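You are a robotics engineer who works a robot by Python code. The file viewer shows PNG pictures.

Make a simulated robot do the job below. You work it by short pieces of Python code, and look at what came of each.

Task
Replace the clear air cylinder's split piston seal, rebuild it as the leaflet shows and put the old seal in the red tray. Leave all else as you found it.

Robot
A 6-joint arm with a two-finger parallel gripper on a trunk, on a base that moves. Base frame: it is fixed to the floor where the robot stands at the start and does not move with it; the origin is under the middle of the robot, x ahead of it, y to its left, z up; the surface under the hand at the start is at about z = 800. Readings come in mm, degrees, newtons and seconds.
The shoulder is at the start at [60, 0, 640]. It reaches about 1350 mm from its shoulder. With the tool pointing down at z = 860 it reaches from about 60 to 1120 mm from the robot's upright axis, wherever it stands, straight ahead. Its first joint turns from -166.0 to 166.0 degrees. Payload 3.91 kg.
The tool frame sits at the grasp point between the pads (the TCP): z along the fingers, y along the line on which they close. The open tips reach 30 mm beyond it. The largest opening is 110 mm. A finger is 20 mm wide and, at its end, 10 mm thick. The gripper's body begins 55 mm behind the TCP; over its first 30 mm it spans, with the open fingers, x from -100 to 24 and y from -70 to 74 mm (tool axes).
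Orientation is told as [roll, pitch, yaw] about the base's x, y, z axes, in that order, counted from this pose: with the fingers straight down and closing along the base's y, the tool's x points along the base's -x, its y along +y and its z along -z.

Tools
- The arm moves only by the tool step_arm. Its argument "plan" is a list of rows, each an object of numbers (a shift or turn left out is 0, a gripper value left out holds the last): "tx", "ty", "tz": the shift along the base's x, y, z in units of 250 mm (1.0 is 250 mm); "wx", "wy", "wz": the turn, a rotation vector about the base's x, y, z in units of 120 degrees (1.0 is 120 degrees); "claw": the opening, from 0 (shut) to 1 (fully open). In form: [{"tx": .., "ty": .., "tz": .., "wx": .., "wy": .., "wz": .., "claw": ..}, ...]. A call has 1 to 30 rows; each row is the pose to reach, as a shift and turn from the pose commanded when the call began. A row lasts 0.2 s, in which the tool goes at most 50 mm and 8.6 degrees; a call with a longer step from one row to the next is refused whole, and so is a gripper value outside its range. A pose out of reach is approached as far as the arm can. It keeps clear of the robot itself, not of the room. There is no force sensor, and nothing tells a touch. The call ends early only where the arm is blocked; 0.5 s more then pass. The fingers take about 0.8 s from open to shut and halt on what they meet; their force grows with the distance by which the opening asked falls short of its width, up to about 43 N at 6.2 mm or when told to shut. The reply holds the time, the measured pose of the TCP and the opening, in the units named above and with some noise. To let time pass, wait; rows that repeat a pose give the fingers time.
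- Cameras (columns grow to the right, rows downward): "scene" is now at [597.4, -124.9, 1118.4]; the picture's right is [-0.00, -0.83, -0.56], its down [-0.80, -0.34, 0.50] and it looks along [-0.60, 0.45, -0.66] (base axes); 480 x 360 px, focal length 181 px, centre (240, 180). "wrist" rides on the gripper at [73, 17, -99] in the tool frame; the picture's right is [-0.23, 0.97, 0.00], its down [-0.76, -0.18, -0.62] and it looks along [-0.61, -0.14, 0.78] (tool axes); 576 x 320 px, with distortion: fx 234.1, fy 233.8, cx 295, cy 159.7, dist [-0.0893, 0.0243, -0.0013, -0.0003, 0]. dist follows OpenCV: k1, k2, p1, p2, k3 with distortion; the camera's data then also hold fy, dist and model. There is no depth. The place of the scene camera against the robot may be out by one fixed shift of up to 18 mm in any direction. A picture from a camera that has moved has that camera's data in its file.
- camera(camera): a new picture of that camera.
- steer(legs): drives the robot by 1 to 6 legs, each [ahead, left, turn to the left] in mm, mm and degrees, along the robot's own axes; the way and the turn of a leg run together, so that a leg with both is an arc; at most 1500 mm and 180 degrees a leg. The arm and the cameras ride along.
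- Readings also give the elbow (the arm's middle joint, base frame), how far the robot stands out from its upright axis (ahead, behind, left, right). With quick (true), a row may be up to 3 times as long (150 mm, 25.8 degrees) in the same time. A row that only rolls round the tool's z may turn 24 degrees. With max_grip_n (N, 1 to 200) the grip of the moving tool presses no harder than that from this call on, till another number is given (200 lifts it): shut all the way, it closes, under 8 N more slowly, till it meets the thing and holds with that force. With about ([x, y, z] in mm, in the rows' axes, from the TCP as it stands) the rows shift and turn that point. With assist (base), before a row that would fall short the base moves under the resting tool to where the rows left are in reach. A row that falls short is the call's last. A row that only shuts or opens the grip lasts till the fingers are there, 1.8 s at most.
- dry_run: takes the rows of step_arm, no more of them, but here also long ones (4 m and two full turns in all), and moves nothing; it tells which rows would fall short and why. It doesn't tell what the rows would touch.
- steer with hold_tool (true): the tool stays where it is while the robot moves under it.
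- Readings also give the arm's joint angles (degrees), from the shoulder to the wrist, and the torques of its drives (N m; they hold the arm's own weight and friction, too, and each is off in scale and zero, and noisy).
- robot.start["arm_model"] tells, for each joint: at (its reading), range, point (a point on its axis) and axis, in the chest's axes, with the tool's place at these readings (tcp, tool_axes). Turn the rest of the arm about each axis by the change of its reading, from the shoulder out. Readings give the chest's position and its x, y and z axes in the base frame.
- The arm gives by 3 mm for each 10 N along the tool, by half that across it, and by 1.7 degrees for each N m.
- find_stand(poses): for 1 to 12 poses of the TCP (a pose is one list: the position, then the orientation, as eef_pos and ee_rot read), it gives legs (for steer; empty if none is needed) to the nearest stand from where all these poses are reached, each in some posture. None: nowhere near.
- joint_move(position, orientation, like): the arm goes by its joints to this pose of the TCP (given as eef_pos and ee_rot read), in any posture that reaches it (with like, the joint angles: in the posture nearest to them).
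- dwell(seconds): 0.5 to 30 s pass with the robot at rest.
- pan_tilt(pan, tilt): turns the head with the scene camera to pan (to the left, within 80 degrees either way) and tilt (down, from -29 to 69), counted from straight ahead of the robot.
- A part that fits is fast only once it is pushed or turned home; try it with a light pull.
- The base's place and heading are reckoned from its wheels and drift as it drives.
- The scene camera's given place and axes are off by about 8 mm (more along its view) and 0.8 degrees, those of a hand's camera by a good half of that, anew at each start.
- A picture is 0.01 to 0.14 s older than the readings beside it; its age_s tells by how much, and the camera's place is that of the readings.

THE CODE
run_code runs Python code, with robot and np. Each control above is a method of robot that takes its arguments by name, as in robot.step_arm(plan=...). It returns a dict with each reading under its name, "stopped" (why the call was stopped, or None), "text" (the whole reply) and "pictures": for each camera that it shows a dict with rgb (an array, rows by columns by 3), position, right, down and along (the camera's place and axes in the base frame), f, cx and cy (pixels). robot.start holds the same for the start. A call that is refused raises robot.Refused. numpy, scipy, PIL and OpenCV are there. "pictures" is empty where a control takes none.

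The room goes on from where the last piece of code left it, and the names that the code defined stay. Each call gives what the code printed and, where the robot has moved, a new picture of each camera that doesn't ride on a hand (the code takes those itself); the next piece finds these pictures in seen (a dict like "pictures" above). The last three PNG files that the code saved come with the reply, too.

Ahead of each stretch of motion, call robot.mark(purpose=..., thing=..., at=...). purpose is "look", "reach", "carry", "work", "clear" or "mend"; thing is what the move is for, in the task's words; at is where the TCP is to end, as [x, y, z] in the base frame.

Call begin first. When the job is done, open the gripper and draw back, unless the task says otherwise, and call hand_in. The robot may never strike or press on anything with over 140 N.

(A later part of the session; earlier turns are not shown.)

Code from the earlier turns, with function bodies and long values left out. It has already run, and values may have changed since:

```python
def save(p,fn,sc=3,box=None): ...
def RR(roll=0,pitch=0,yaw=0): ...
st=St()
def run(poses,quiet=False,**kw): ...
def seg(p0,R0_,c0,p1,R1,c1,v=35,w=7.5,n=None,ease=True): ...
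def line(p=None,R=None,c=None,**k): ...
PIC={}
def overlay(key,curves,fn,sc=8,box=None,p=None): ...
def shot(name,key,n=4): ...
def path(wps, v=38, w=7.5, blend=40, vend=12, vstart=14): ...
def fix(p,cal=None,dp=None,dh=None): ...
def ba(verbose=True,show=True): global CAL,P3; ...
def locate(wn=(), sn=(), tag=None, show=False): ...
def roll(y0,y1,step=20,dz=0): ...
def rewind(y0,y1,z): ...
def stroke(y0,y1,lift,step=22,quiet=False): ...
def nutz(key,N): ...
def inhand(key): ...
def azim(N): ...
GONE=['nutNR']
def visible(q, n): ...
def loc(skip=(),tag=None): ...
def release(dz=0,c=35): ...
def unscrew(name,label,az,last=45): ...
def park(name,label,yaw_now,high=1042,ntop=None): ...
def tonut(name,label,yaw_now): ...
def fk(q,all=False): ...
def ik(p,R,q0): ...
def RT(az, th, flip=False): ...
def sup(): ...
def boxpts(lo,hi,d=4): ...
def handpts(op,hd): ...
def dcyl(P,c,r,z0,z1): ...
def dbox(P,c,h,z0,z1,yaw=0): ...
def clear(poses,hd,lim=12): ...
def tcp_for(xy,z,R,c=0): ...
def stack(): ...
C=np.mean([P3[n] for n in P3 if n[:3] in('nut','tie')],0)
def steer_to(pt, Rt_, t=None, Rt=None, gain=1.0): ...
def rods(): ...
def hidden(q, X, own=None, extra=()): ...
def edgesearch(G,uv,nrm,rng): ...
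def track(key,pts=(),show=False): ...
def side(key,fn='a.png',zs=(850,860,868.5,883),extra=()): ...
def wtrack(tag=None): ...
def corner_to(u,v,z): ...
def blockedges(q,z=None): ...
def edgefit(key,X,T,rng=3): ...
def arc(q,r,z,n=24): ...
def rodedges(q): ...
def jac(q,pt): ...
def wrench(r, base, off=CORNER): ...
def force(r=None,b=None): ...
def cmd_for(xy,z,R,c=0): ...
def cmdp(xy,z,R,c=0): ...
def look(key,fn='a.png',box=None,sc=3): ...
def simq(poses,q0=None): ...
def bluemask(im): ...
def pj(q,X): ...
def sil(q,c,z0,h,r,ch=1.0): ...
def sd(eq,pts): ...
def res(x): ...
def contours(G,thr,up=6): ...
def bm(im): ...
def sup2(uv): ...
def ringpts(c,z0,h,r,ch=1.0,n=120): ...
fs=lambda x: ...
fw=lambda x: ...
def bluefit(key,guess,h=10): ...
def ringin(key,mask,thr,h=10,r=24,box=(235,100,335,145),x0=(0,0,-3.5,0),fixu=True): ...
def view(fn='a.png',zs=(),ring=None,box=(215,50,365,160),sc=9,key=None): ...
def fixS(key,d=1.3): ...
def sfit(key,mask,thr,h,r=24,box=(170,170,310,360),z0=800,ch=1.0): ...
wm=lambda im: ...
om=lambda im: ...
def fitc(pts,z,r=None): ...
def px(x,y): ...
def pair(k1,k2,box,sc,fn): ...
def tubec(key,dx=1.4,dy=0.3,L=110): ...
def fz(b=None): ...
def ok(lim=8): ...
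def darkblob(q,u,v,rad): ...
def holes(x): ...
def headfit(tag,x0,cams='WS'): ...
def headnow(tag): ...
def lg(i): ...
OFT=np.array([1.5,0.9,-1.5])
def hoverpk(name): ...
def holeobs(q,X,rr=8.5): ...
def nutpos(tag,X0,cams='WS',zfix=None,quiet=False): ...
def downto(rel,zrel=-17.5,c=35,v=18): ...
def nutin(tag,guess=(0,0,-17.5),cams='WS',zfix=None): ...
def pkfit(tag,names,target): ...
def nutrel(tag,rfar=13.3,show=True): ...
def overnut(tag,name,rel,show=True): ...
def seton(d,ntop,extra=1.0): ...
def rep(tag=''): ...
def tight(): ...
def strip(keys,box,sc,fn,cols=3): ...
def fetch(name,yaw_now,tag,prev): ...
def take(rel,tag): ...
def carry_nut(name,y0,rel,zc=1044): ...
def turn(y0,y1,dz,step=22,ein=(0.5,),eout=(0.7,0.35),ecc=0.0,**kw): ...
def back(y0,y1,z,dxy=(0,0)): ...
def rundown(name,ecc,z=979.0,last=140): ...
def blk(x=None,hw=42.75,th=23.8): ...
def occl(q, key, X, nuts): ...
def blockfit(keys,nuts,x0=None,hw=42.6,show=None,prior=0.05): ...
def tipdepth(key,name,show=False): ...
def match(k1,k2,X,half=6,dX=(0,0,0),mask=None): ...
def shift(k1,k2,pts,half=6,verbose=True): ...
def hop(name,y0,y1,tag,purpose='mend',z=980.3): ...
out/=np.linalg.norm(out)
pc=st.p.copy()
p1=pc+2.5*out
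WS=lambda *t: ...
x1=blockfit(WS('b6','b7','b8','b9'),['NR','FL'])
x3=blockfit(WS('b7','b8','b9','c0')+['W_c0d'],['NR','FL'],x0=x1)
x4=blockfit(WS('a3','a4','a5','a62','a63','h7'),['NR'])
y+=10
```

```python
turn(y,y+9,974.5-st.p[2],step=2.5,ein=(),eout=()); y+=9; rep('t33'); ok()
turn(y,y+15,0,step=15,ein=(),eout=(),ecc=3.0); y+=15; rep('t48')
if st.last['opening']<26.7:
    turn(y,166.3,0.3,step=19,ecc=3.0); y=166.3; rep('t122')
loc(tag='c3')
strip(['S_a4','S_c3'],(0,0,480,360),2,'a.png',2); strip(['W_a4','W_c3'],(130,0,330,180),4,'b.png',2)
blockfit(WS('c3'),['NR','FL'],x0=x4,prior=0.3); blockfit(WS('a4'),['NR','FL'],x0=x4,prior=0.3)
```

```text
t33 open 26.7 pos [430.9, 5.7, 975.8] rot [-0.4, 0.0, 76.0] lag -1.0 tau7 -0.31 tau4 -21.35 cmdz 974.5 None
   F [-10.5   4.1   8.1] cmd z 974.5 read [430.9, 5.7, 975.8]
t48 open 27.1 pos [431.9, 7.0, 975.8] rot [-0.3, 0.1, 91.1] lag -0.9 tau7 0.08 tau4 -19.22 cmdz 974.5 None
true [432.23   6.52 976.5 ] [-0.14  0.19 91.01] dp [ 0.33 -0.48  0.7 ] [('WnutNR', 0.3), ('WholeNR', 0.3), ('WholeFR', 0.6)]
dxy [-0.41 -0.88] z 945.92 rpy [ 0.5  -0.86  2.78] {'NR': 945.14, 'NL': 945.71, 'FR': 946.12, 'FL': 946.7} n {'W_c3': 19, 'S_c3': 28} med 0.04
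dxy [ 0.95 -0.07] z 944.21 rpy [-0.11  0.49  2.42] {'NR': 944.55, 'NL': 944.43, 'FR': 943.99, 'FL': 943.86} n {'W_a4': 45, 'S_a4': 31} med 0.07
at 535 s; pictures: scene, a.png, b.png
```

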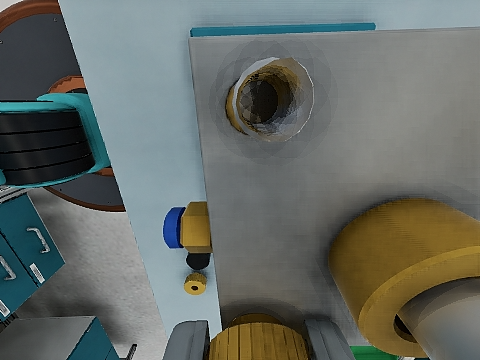

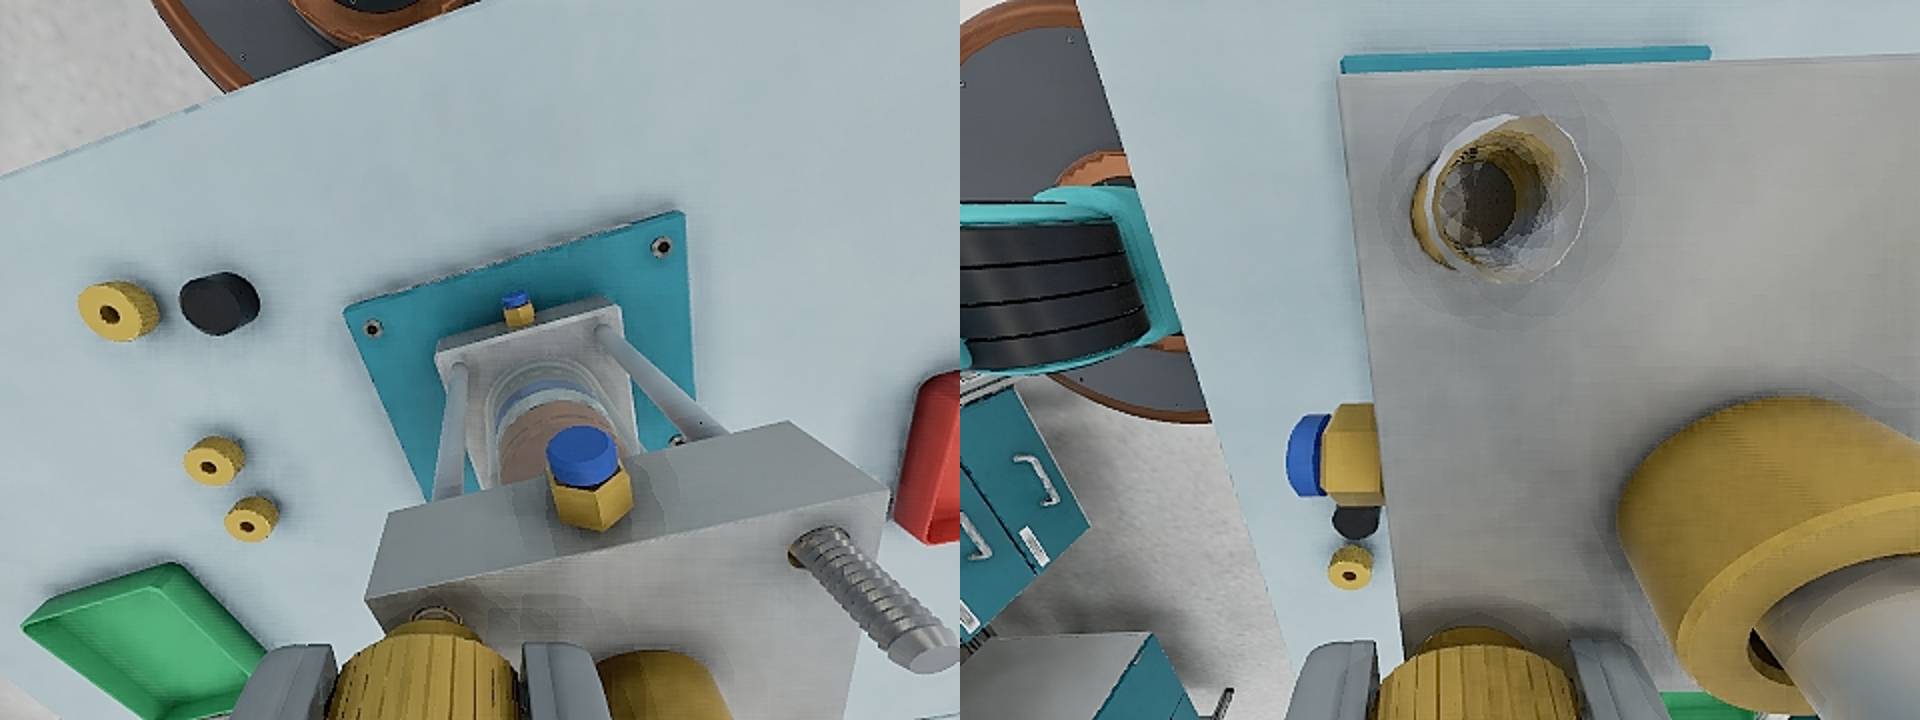

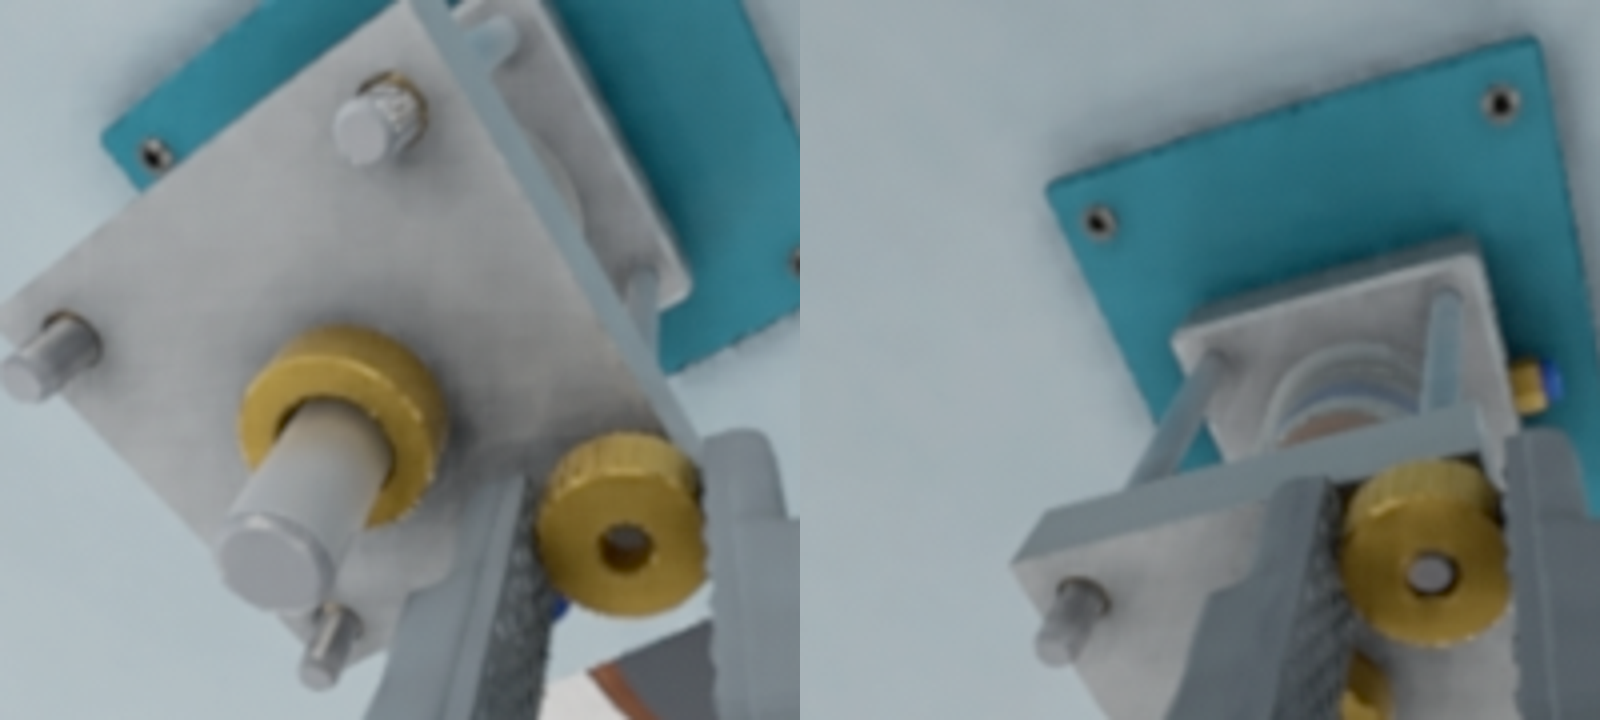

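```python
p1=pc.copy(); p1[2]=974.0
pu=st.p+[0,0,3]
run([(st.p,st.R,33),(pu,RR(yaw=80),33),((pu+p1)/2+[0,0,1.5],RR(yaw=62),33),(p1+[0,0,2],RR(yaw=48),33),(p1,RR(yaw=44),33)],quiet=True) if False else None
ps=[(st.p,st.R,33)]+[(st.p+(p1-st.p)*f+[0,0,3*np.sin(np.pi*f)],RR(yaw=y+(44-y)*f),33) for f in np.linspace(0,1,7)[1:]]
run(ps,quiet=True); y=44
base=np.array(st.last['joint torques'])
run([(st.p,st.R,0)],quiet=True,max_grip_n=200); rep('grip')
run(line(p=st.p+[0,0,-20],v=6),quiet=True); ok(); rep('press')
for i in range(3):
    if st.last['stopped'] or st.last['opening']>26.85: break
    turn(y,y+14,0,step=7,ein=(),eout=()); y+=14; rep('t%d'%(y-44)); ok()
```

```text
grip open 26.4 pos [431.7, 9.5, 975.9] rot [0.1, 0.1, 43.8] lag -0.2 tau7 0.07 tau4 -20.38 cmdz 974.0 None
   F [-13.1   1.8 -47.4] cmd z 954.0 read [431.4, 9.4, 975.6]
press open 26.5 pos [431.4, 9.4, 975.6] rot [-0.3, -0.7, 43.7] lag -0.3 tau7 0.01 tau4 8.86 cmdz 954.0 None
t14 open 26.5 pos [431.6, 10.2, 976.4] rot [-0.6, -1.3, 56.2] lag -1.8 tau7 -0.78 tau4 10.89 cmdz 954.0 None
   F [-10.5   2.4 -50.8] cmd z 954.0 read [431.6, 10.2, 976.4]
t28 open 26.5 pos [431.6, 10.3, 976.5] rot [-1.3, -1.0, 70.8] lag -1.2 tau7 -0.25 tau4 11.18 cmdz 954.0 None
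   F [-13.6   5.4 -50.5] cmd z 954.0 read [431.6, 10.3, 976.5]
t42 open 26.6 pos [431.4, 10.1, 976.5] rot [-1.8, -0.4, 84.7] lag -1.3 tau7 -0.6 tau4 7.03 cmdz 954.0 None
   F [ -4.7   4.1 -46.1] cmd z 954.0 read [431.4, 10.1, 976.5]
at 542 s; pictures: scene
```

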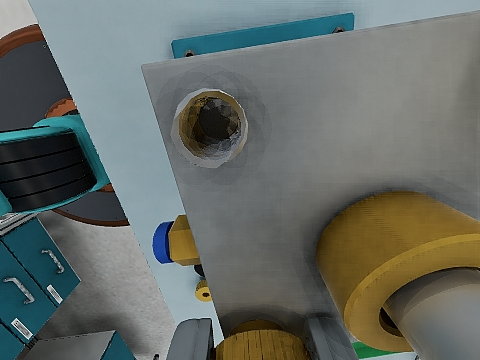

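```python
run(line(p=np.r_[st.p[:2],975.5],v=7),quiet=True); rep('released'); ok()
turn(y,y+14,0,step=14,ein=(),eout=()); y+=14; rep('t56')
if st.last['opening']<26.75 and abs(st.last['joint torques'][6]-0.1)<0.25:
    turn(y,y+50,0.2,step=19); y+=50; rep('t106')
loc(tag='c4')
blockfit(WS('c4'),['NR','FL'],x0=x4,prior=0.3)
save(PIC['W_c4'],'a.png',4,(100,0,400,200))
```

```text
released open 26.6 pos [431.7, 9.9, 976.9] rot [-0.9, -0.2, 85.4] lag -0.6 tau7 -0.36 tau4 -21.79 cmdz 975.5 None
   F [-6.5  2.3  6.1] cmd z 975.5 read [431.7, 9.9, 976.9]
t56 open 26.2 pos [432.3, 9.0, 975.4] rot [-0.3, 0.0, 99.4] lag -0.6 tau7 -0.01 tau4 -22.04 cmdz 975.5 None
t106 open 26.1 pos [432.6, 9.4, 975.6] rot [-0.1, 0.3, 149.7] lag -0.3 tau7 0.06 tau4 -20.77 cmdz 975.7 None
true [431.92   9.17 976.46] [ -0.08   0.32 149.59] dp [-0.68 -0.23  0.86] [('WnutNR', 0.1), ('WholeNR', 0.3), ('SholeNR', 0.2), ('SholeNL', 0.3)]
dxy [0.25 0.27] z 944.57 rpy [0.44 0.03 2.46] {'NR': 944.34, 'NL': 944.84, 'FR': 944.31, 'FL': 944.8} n {'W_c4': 48, 'S_c4': 22} med 0.06
at 545 s; pictures: scene, a.png
```

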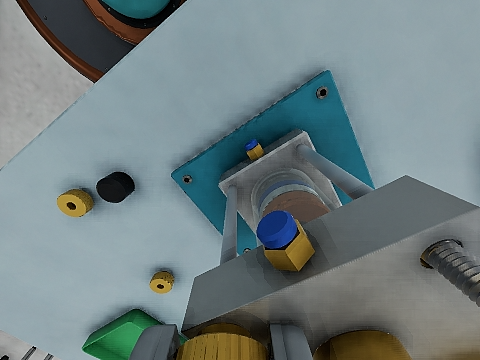

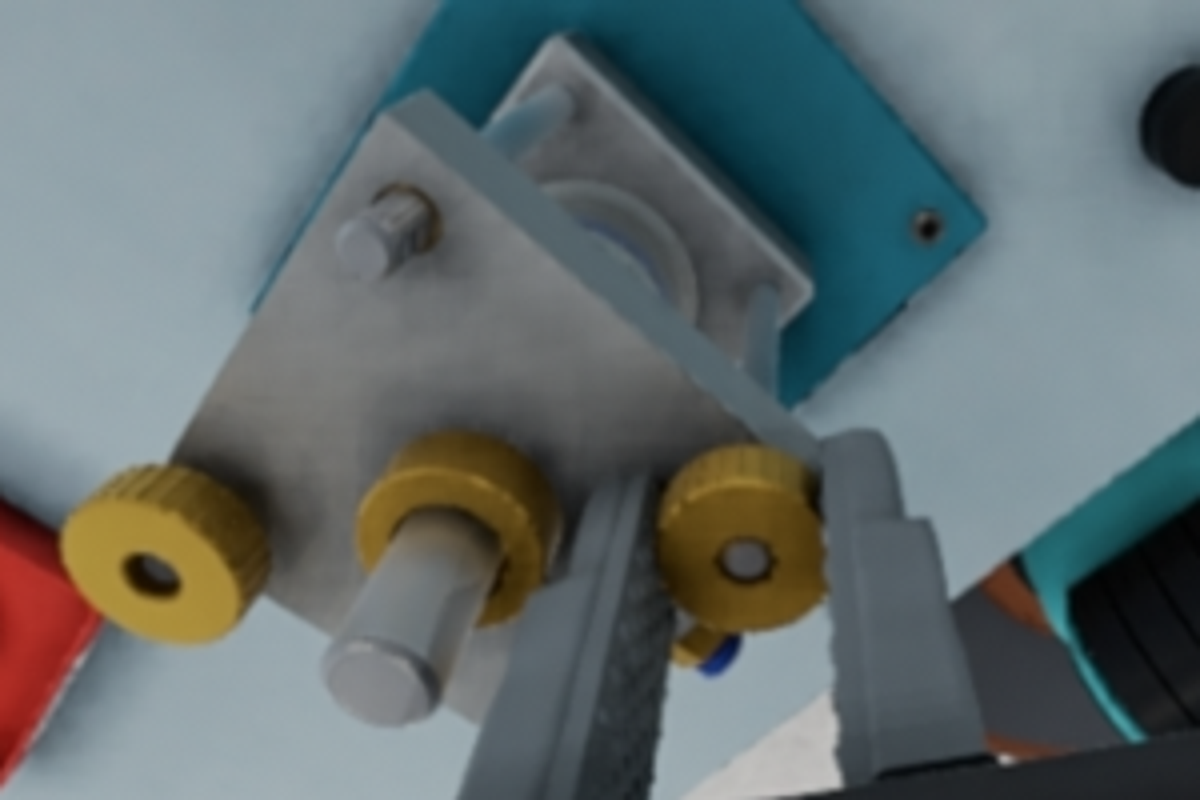

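```python
turn(y,166.3,0.2,step=17,ein=(),eout=()); y=166.3; rep('t122')
run([(st.p,st.R,34)],quiet=True)
run(line(p=st.p+[0,0.6,23.0],v=14),quiet=True)
loc(tag='c5')
blockfit(WS('c5'),['NR','FL'],x0=x4,prior=0.3); blockfit(WS('a3'),['NR','FL'],x0=x4,prior=0.3)
strip(['S_a3','S_c5'],(0,0,480,360),2,'a.png',2); strip(['W_a3','W_c5'],(130,0,330,180),4,'b.png',2)
```

```text
t122 open 26.1 pos [432.7, 9.5, 975.7] rot [-0.1, 0.1, 166.0] lag -0.3 tau7 0.06 tau4 -22.61 cmdz 975.9 None
true [ 430.08    9.76 1001.14] [ -0.04   0.07 166.08] dp [-1.22 -0.24  0.94] [('WnutNR', 0.3), ('WholeNR', 0.3), ('SnutNR', 0.2), ('SholeNR', 0.1), ('SholeNL', 0.1)]
dxy [0.56 0.31] z 944.14 rpy [-0.22  0.36  2.26] {'NR': 944.48, 'NL': 944.22, 'FR': 944.06, 'FL': 943.81} n {'W_c5': 44, 'S_c5': 33} med 0.08
dxy [0.75 0.31] z 944.12 rpy [-0.54  0.34  2.41] {'NR': 944.61, 'NL': 944.0, 'FR': 944.23, 'FL': 943.62} n {'W_a3': 43, 'S_a3': 33} med 0.07
at 547 s; pictures: scene, a.png, b.png
```

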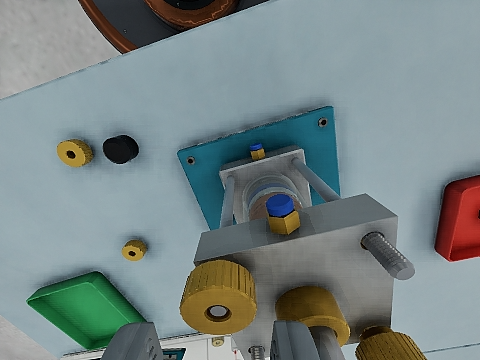

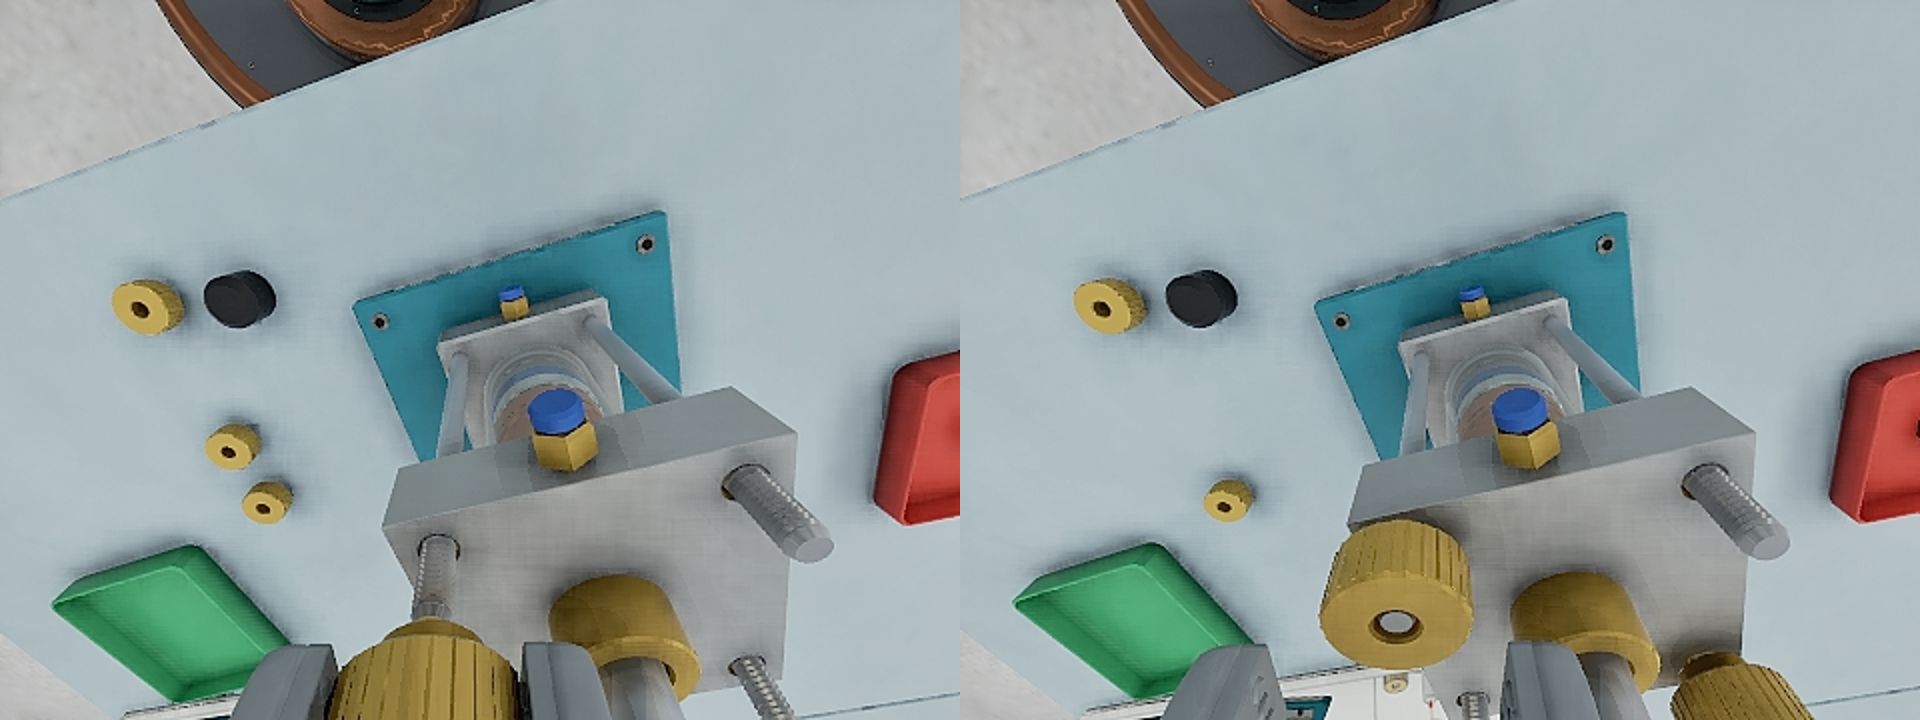

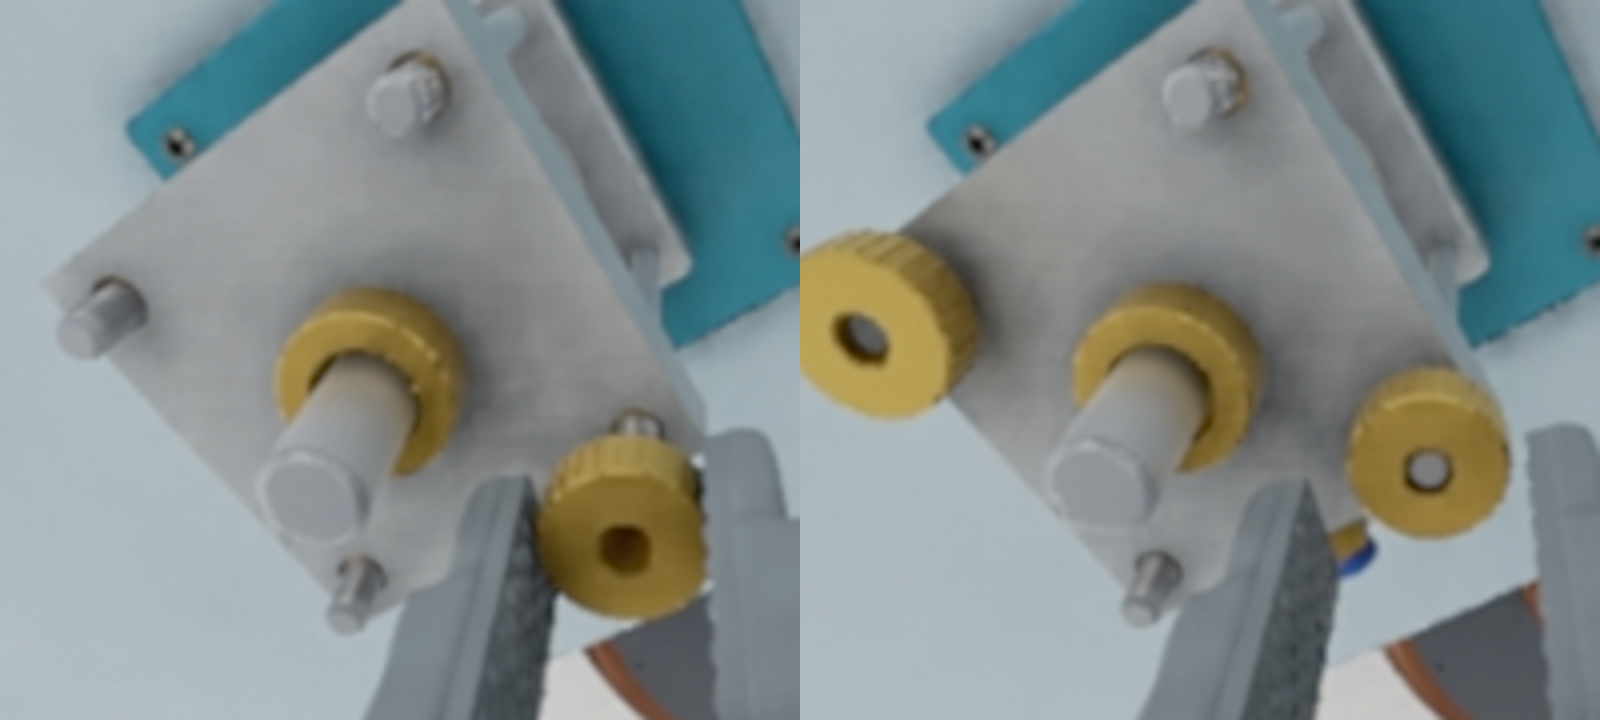

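```python
def goto_nut(name,y0,y1,tag,purpose='work',z=981.5):
    T=P3['tie'+name]
    a=st.p.copy(); pe=np.r_[T[:2],1000]+OFT+[-0.3,0,0]; Ry=lambda f:RR(yaw=y0+(y1-y0)*f)
    wps=([(a+[0,0,22],Ry(0.03),35)] if a[2]<990 else [])+[(np.r_[a[:2],1038],Ry(0.22),35),(np.r_[(a[:2]+pe[:2])/2,1040],Ry(0.5),35),(np.r_[pe[:2],1038],Ry(0.85),35),(pe,Ry(1),35)]
    ps=path(wps,v=34,w=8.2,blend=([8] if a[2]<990 else [])+[14,20,14],vend=10,vstart=10)
    cl=clear(ps,(0,22),10); print(len(ps),cl); assert all(v>2 for k,v in cl.items() if 'tie' not in k[1])
    robot.mark(purpose=purpose,thing='nut',at=np.r_[pe[:2],979].round(1).tolist())
    run(ps,quiet=True); loc(tag=tag)
    d=np.r_[T[:2]+st.R.apply([0,0.7,0])[:2],z]-st.t
    run(line(p=st.p+d,c=34,v=10),quiet=True); loc(tag=tag+'d'); print('off centre',(st.t[:2]-T[:2]).round(2))
az=azim(P3['tieFL'])
goto_nut('FL',y,az+167,'d0','mend',z=982.0); y=az+167
print('nut top',nutz('W_d0d',P3['tieFL']))
run([(st.p,st.R,0)],quiet=True,max_grip_n=200); rep('grip')
zc=st.p[2]
turn(y,az-167,-1.15); rep('s1')
back(az-167,az+167,zc-1.0); rep('grip')
turn(az+167,az-100,-0.9); y=az-100; rep('s2a')
```

```text
9 {('finger', 'rod'): 8.9}
true [492.89  78.17 999.68] [  0.22  -0.33 177.01] dp [-1.01 -1.13  1.08] [('WnutNR', 0.3), ('WholeFL', 0.1), ('SholeNL', 0.2), ('SholeFL', 0.2)]
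true [495.31  76.08 981.62] [  0.15  -0.34 176.99] dp [-1.39 -0.62  0.72] [('WholeFR', 0.2), ('WholeFL', 0.2), ('SholeNL', 0.0), ('SholeFL', 0.1)]
off centre [ 0.6  -1.47]
nut top [494.74  77.65 963.14]
grip open 26.6 pos [496.0, 77.1, 981.9] rot [0.0, 0.2, 177.1] lag 0.1 tau7 0.17 tau4 -19.66 cmdz 980.8 None
s1 open 26.4 pos [495.8, 79.1, 980.2] rot [0.1, 0.2, -156.9] lag 0.1 tau7 0.04 tau4 -21.77 cmdz 979.7 None
grip open 26.4 pos [495.2, 77.7, 982.1] rot [-0.2, 0.1, 176.9] lag -0.1 tau7 0.09 tau4 -20.89 cmdz 979.8 None
s2a open 26.4 pos [495.3, 77.1, 980.3] rot [0.0, 0.5, -89.8] lag 0.2 tau7 0.11 tau4 -21.01 cmdz 978.9 None
at 562 s; pictures: scene
```

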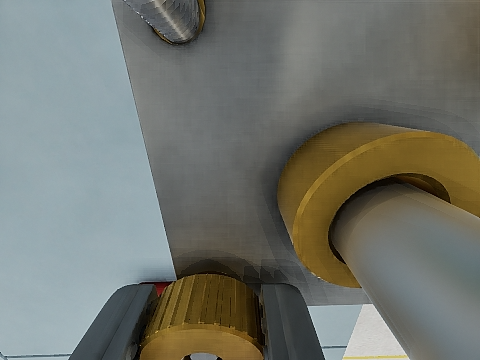

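```python
def snug(y,az,tot,z,chunk=40,reach=230,limit=600):
    """turn on until the pads slip on the nut; returns yaw and the angle turned freely"""
    o=st.last['opening']; start=tot
    while tot-start<limit:
        if y-15<az-167:
            back(y,az-167+reach,z); y=az-167+reach; o=st.last['opening']; rep('grip')
        dy=min(chunk,y-(az-167)); turn(y,y-dy,-dy/360*1.25,ein=(),eout=(),step=22); y-=dy; tot+=dy; rep('at %d'%tot)
        L=st.last; yc=st.R.as_euler('xyz',degrees=True)[2]; lag=(L['ee_rot'][2]-yc+180)%360-180
        if L['joint torques'][6]>0.4 and lag>0.45: return y,tot,True
        if L['stopped']: break
    return y,tot,False
y,tot,isT=snug(y,az,601,zc-1.5,chunk=37)
print(y,tot,isT)
loc(tag='d1'); print('nut top',nutz('W_d1',P3['tieFL'])); strip(['W_27','W_d1'],(255,100,320,165),9,'a.png',2)
```

```text
at 638 open 26.4 pos [495.6, 77.1, 980.2] rot [-0.2, 0.2, -126.6] lag 0.4 tau7 0.17 tau4 -21.4 cmdz 978.8 None
at 668 open 26.4 pos [495.7, 76.9, 980.1] rot [0.0, 0.2, -156.6] lag 0.4 tau7 0.17 tau4 -20.46 cmdz 978.7 None
grip open 26.8 pos [494.0, 76.4, 980.2] rot [0.3, 0.2, 73.2] lag 0.2 tau7 0.1 tau4 -21.25 cmdz 979.3 None
at 705 open 26.8 pos [493.9, 77.1, 979.1] rot [0.2, 0.1, 36.5] lag 0.5 tau7 0.28 tau4 -21.3 cmdz 979.2 None
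at 742 open 26.2 pos [494.8, 78.8, 980.6] rot [0.2, -0.1, -0.4] lag 0.6 tau7 0.31 tau4 -21.5 cmdz 979.1 None
at 779 open 26.3 pos [495.9, 77.5, 979.4] rot [0.3, 0.2, -37.3] lag 0.7 tau7 0.43 tau4 -20.77 cmdz 978.9 None
-38.006974742944436 779.0 True
true [495.93  76.2  980.7 ] [  0.31   0.13 -37.25] dp [ 0.03 -1.3   1.3 ] [('WnutNR', 0.2), ('WholeFL', 0.1), ('SholeFR', 0.2), ('SholeFL', 0.1)]
nut top [494.8   77.62 961.69]
at 571 s; pictures: scene, a.png
```

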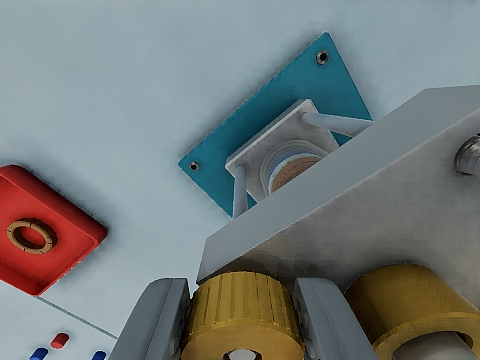

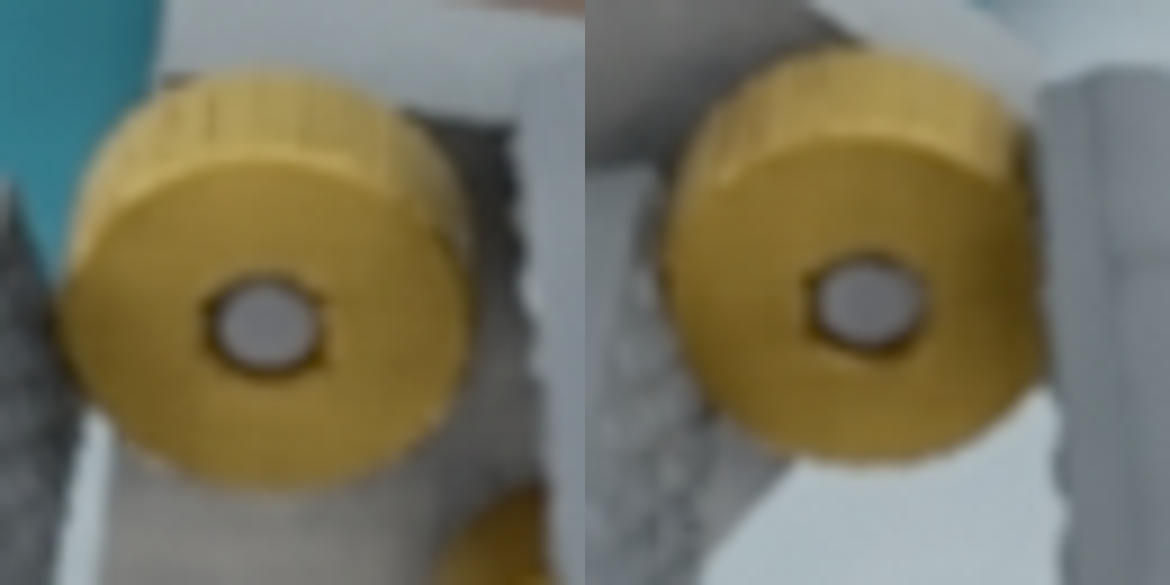

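```python
import inspect
robot.mark(purpose='work',thing='nut',at=st.p.round(1).tolist())
rep('start')
for i in range(4):
    turn(y,y-13,-0.02,ein=(),eout=()); y-=13; rep('y %d'%y)
    if abs(st.last['opening']-26.3)>0.45 and st.last['joint torques'][6]>0.4: break
```

```text
start open 26.3 pos [495.9, 77.5, 979.4] rot [0.3, 0.2, -37.3] lag 0.7 tau7 0.43 tau4 -20.77 cmdz 978.9 None
y -51 open 27.1 pos [495.6, 77.8, 979.8] rot [0.2, 0.1, -50.4] lag 0.6 tau7 0.47 tau4 -22.18 cmdz 978.9 None
at 571 s; pictures: scene
```

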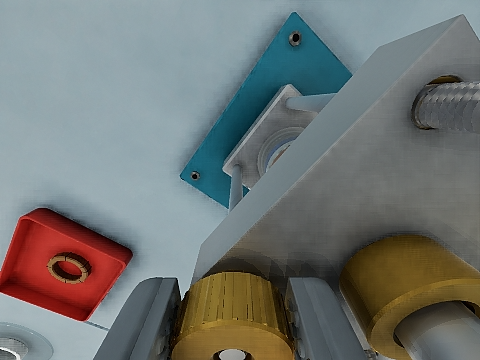

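```python
robot.mark(purpose='clear',thing='nut',at=np.r_[st.p[:2],1030].round(1).tolist())
run([(st.p,st.R,34)],quiet=True)
if 'nutFL' in GONE: GONE.remove('nutFL')
print(GONE)
goto_nut('NR',y,-25,'rtNR',z=980.3); y=-25; az=azim(P3['tieNR']); rep('at NR')
strip(['W_rtNRd','S_rtNRd'],None,2,'a.png',2) if False else None
save('W_rtNRd','a.png') if False else None
from PIL import Image
Image.fromarray(PIC['W_rtNRd']['rgb']).resize((1152,640)).save('a.png')
```

```text
['nutFR', 'nutNL']
9 {('finger', 'rod'): 7.1}
true [432.54   8.22 998.4 ] [ -0.02   0.29 -24.85] dp [ 0.74 -0.68  1.  ] [('WnutNR', 0.2), ('WnutFL', 0.3), ('WholeNR', 0.1), ('WholeFL', 0.1), ('SnutNR', 0.2), ('SholeNR', 0.1), ('SholeFR', 0.1)]
true [432.13  10.56 982.01] [  0.     0.32 -24.87] dp [1.73 0.06 0.21] [('WnutNR', 0.2), ('WnutFL', 0.2), ('WholeNR', 0.1), ('WholeFL', 0.0), ('SholeNR', 0.1), ('SholeFR', 0.1)]
off centre [0.49 1.08]
at NR open 35.1 pos [430.4, 10.5, 981.8] rot [0.0, 0.3, -24.8] lag 0.2 tau7 0.17 tau4 -21.01 cmdz 980.4 None
at 575 s; pictures: scene, a.png
```

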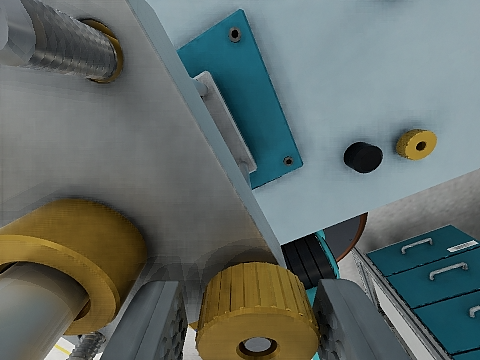

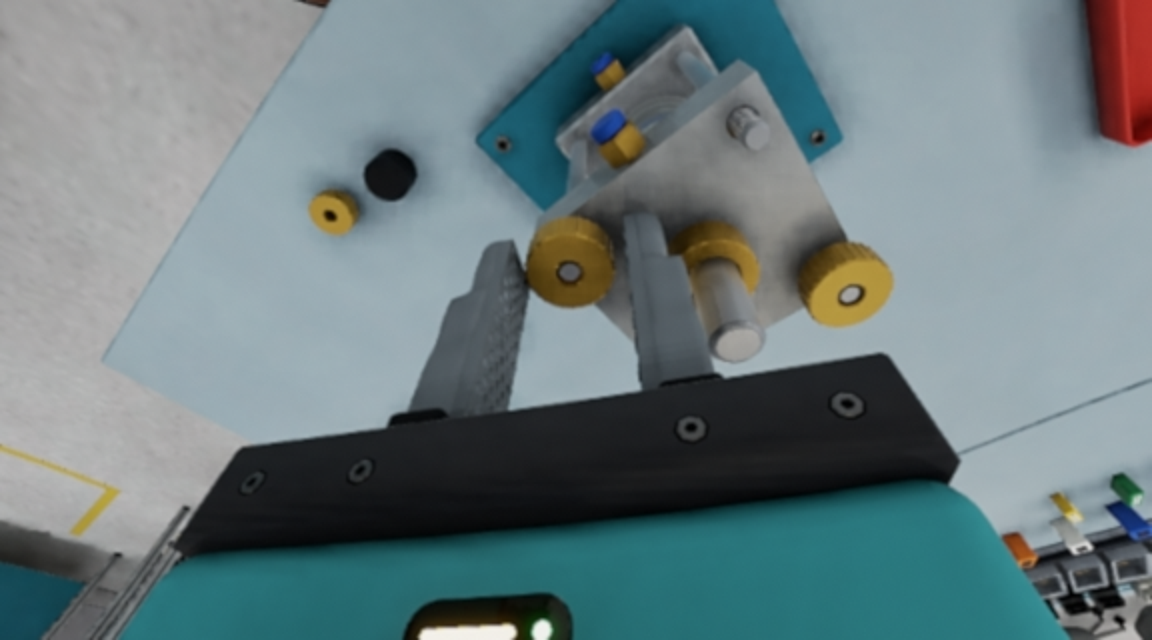

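```python
robot.mark(purpose='work',thing='nut',at=(st.p+[0,0,-1.3]).round(1).tolist())
run([(st.p+[-0.2,-0.4,-1.3],st.R,34),(st.p+[-0.2,-0.4,-1.3],st.R,0)],quiet=True,max_grip_n=200); rep('grip')
o=st.last['opening']
for i in range(8):
    turn(y,y-16,-0.04,ein=(),eout=()); y-=16; rep('y %d'%y)
    if abs(st.last['opening']-o)>0.45 and st.last['joint torques'][6]>0.4: break
    o=st.last['opening']
```

```text
grip open 26.7 pos [430.3, 9.9, 981.9] rot [0.0, -0.2, -24.9] lag 0.1 tau7 0.15 tau4 -20.58 cmdz 979.1 None
y -41 open 27.0 pos [430.8, 9.6, 981.0] rot [0.0, -0.2, -40.6] lag 0.4 tau7 0.2 tau4 -20.73 cmdz 979.1 None
y -57 open 26.5 pos [430.6, 11.6, 980.6] rot [-0.1, -0.1, -56.0] lag 1.0 tau7 0.69 tau4 -20.94 cmdz 979.0 None
at 577 s; pictures: scene
```

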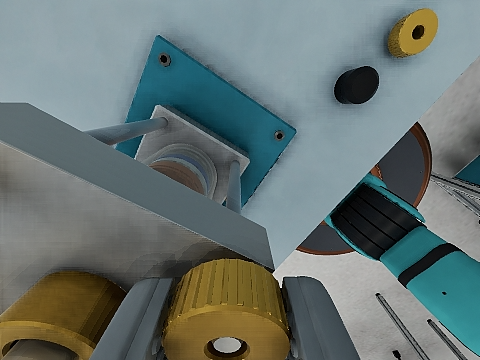

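```python
rel=fetch('NL',y,'fNL','NR'); print(rel, GONE)
Image.fromarray(PIC['W_fNL']['rgb']).resize((1152,640)).save('a.png')
```

```text
15 {('finger', 'rod'): 3.3}
WS nut [ 371.77 -150.17  814.45] in hand [  0.78  -0.74 -50.75] res 0.35
[  0.78  -0.74 -50.75] ['nutFR', 'nutNL']
at 581 s; pictures: scene, a.png
```

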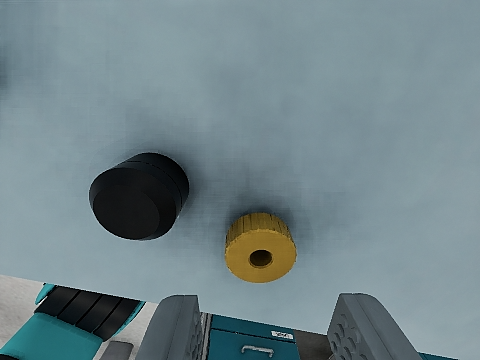

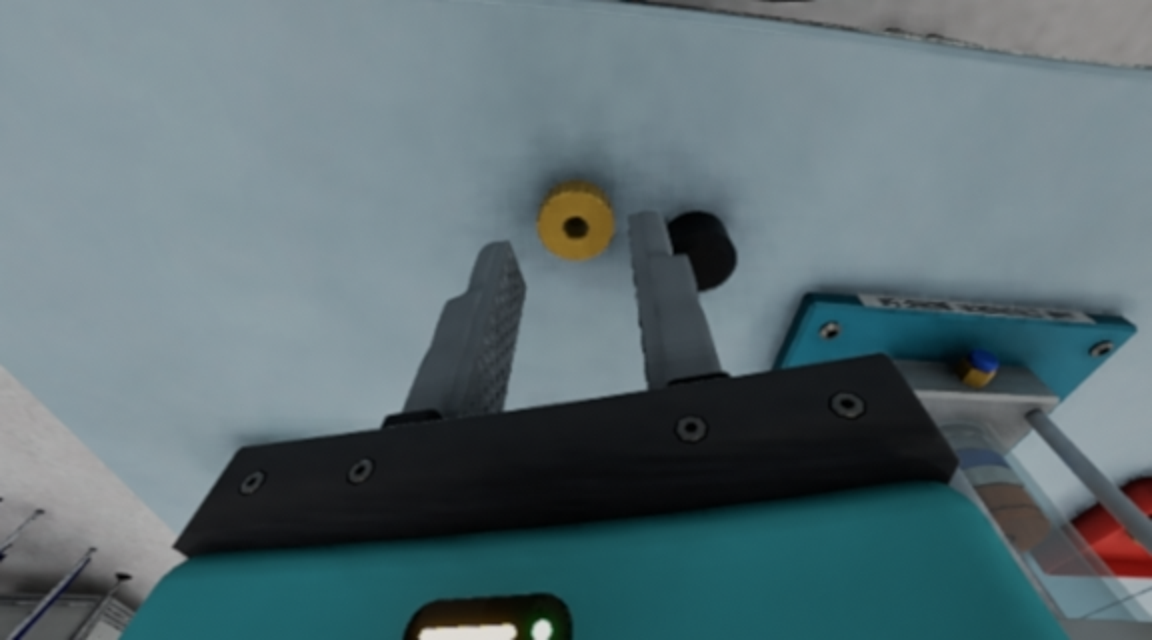

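```python
rel=take(rel,'tNL'); print(rel); rep('took')
```

```text
nutrel [ -0.51  -0.32 -17.76] edge row 341.9 grad 19.7
nutrel [ -0.2   -0.46 -17.56] edge row 342.1 grad 19.1
[ -0.45  -0.46 -17.16]
took open 26.5 pos [371.9, -149.1, 832.9] rot [0.1, 0.1, 20.1] lag 0.1 tau7 0.16 tau4 -21.21 cmdz 831.3 None
at 583 s; pictures: scene
```

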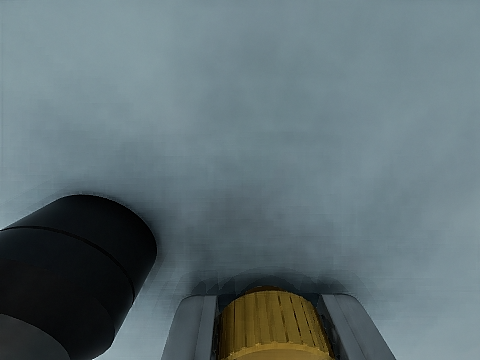

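```python
y1=carry_nut('NL',20,rel); az=azim(P3['tieNL']); rep('over')
base=np.array(st.last['joint torques'],float) if not isinstance(base,dict) else base
print(type(base)); 
d=overnut('oNL','NL',rel)
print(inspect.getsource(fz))
```

```text
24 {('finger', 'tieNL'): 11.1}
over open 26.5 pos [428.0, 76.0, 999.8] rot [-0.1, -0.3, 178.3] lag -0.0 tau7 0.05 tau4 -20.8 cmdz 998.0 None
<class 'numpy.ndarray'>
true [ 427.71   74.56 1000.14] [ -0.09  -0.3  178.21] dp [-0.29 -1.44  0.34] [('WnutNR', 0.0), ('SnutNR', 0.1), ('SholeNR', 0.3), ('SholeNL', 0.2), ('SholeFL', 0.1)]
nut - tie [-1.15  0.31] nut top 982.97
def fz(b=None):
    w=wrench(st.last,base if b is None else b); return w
at 588 s; pictures: scene, a.png, b.png
```

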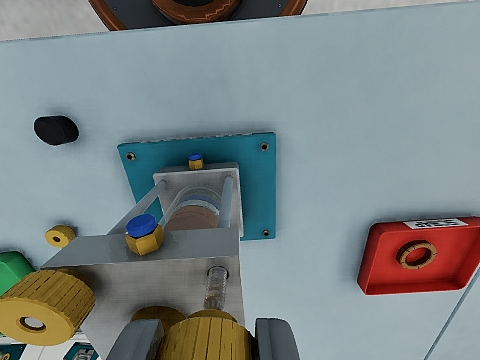

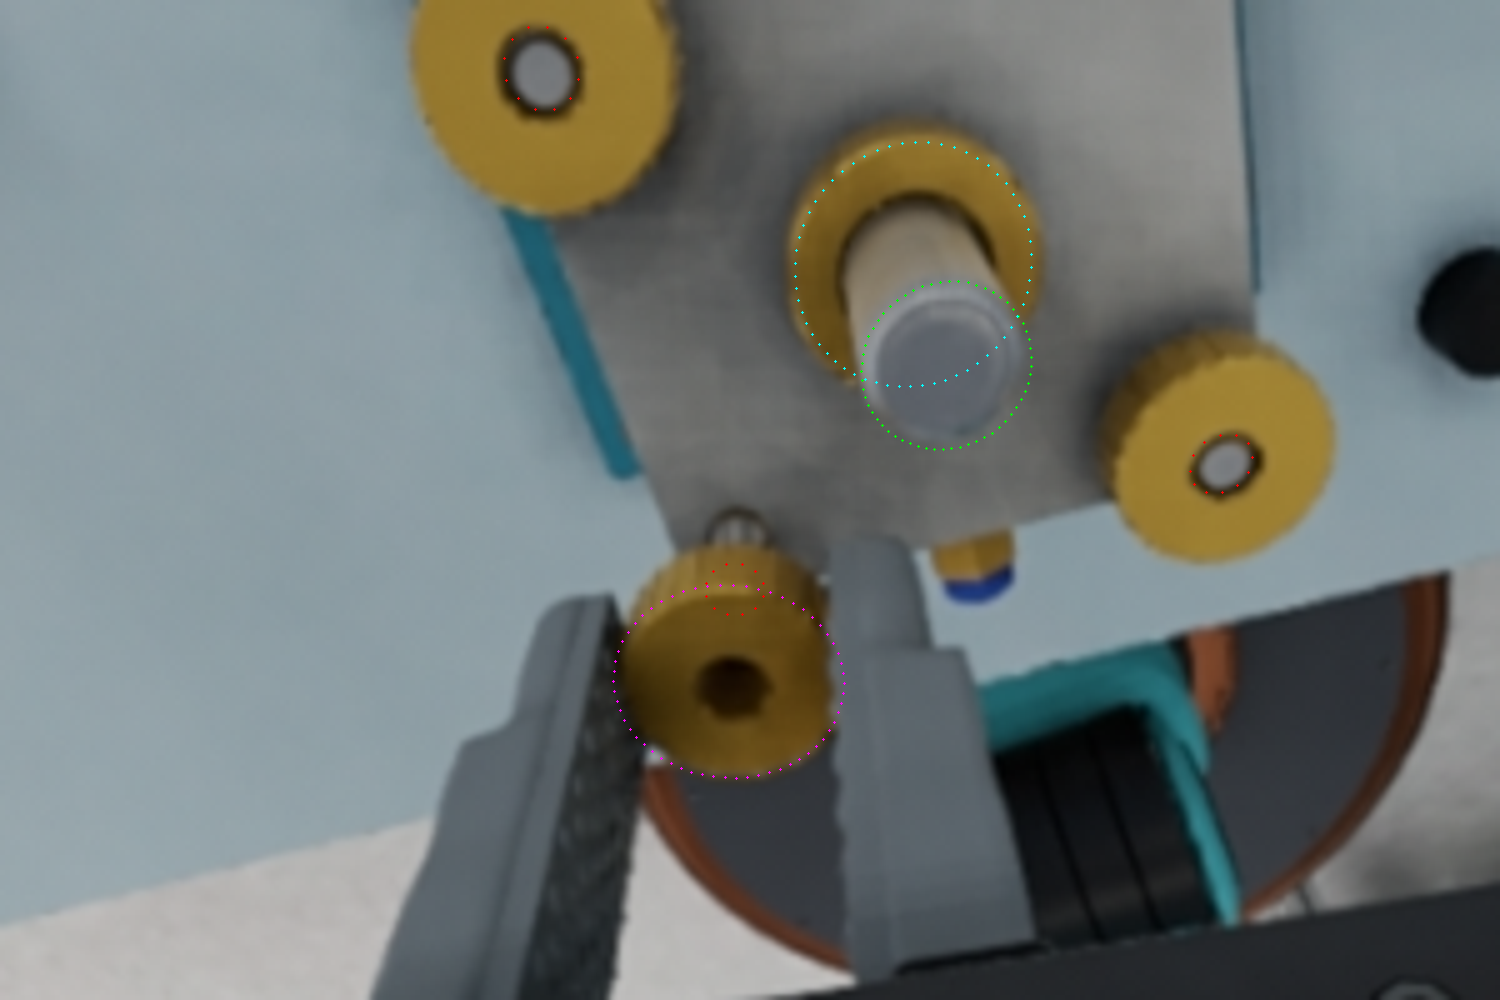

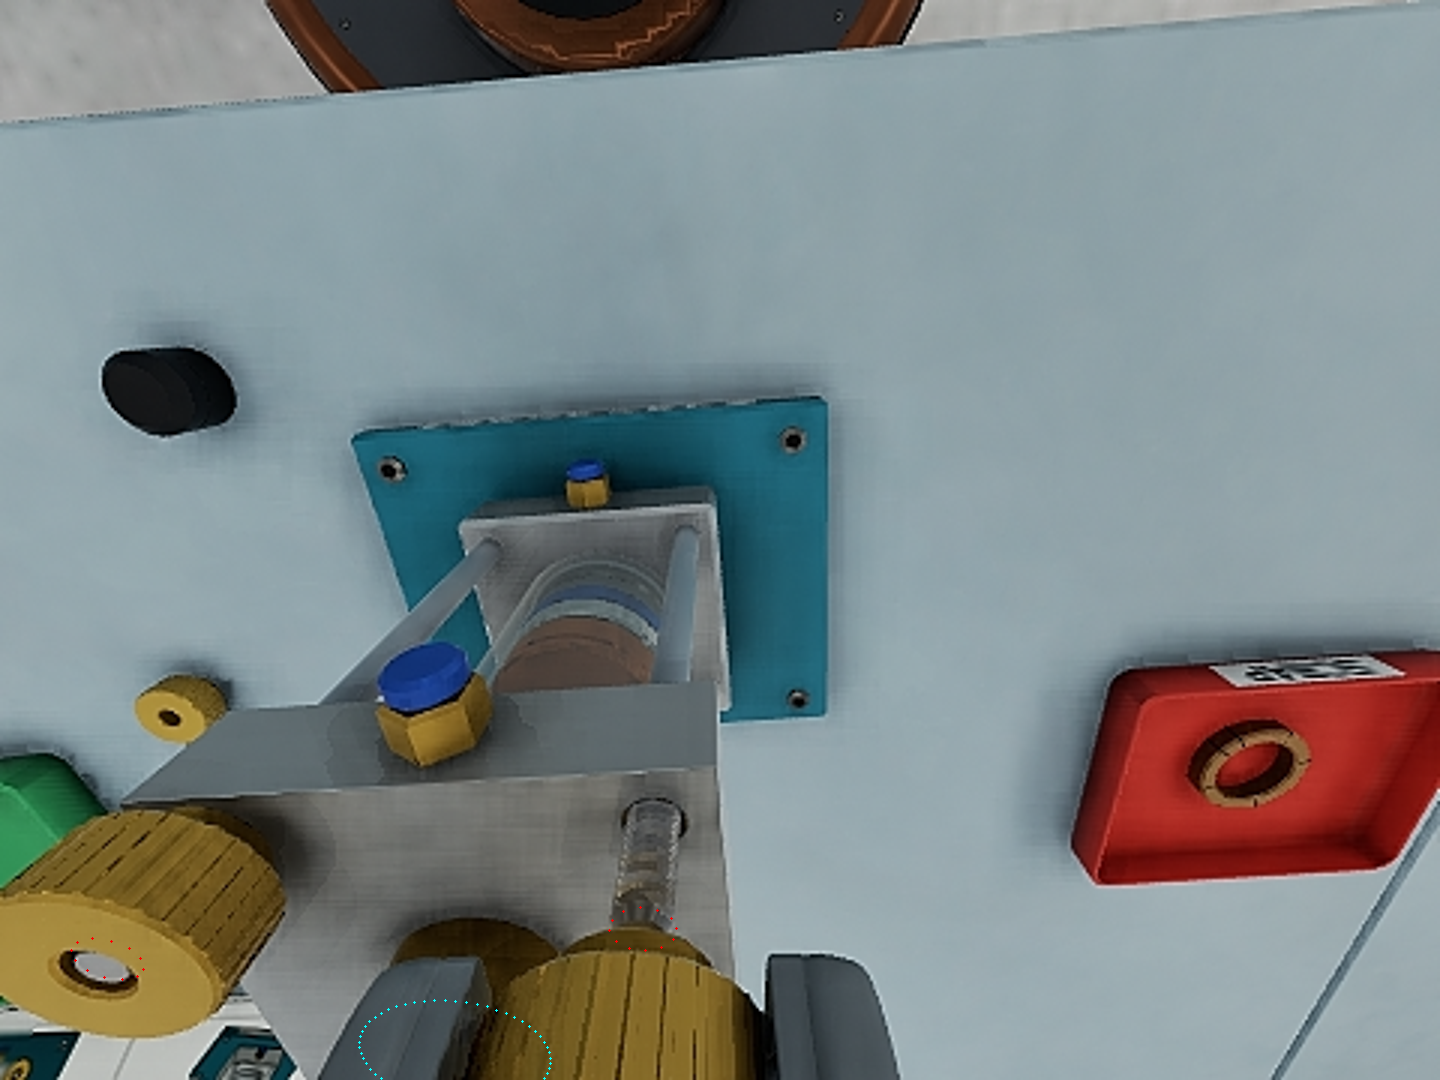

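```python
seton(d,982.97); rep('set'); print(ok())
loc(tag='sNL'); print(nutz('W_sNL',P3['tieNL']), st.t)
```

```text
set open 26.5 pos [429.7, 75.3, 983.5] rot [-0.2, -0.4, 178.1] lag -0.2 tau7 0.17 tau4 -18.98 cmdz 980.3 None
   F [ 3.  -3.1 -4.1] cmd z 980.3 read [429.7, 75.3, 983.5]
True
true [429.02  74.32 983.59] [ -0.19  -0.39 178.07] dp [-0.68 -0.98  0.09] [('WnutNR', 0.1), ('WnutFL', 0.1), ('SholeNR', 0.1), ('SholeNL', 0.0), ('SholeFL', 0.1)]
[429.17  74.58 965.99] [429.02  74.32 983.59]
at 590 s; pictures: scene
```

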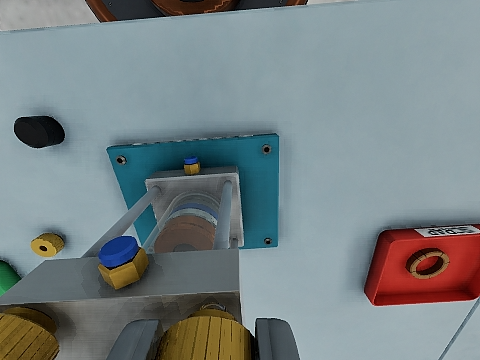

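```python
robot.mark(purpose='work',thing='nut',at=np.r_[st.p[:2],979].round(1).tolist())
turn(az+167,az-167,-1.2,ecc=rel[0]); rep('s1'); tot=334
loc(tag='NL1'); print(nutz('W_NL1',P3['tieNL']), st.t, (st.t[:2]-P3['tieNL'][:2]).round(2))
```

```text
s1 open 26.4 pos [429.2, 75.5, 983.0] rot [0.0, 0.2, -155.5] lag 0.2 tau7 0.12 tau4 -18.8 cmdz 979.1 None
true [429.05  74.37 982.44] [  -0.      0.2  -155.53] dp [-0.15 -1.13 -0.56] [('WnutNR', 0.1), ('WholeNL', 0.2), ('SholeNR', 0.2), ('SholeNL', 0.1)]
[429.23  74.7  964.58] [429.05  74.37 982.44] [-0.18 -0.36]
at 593 s; pictures: scene
```

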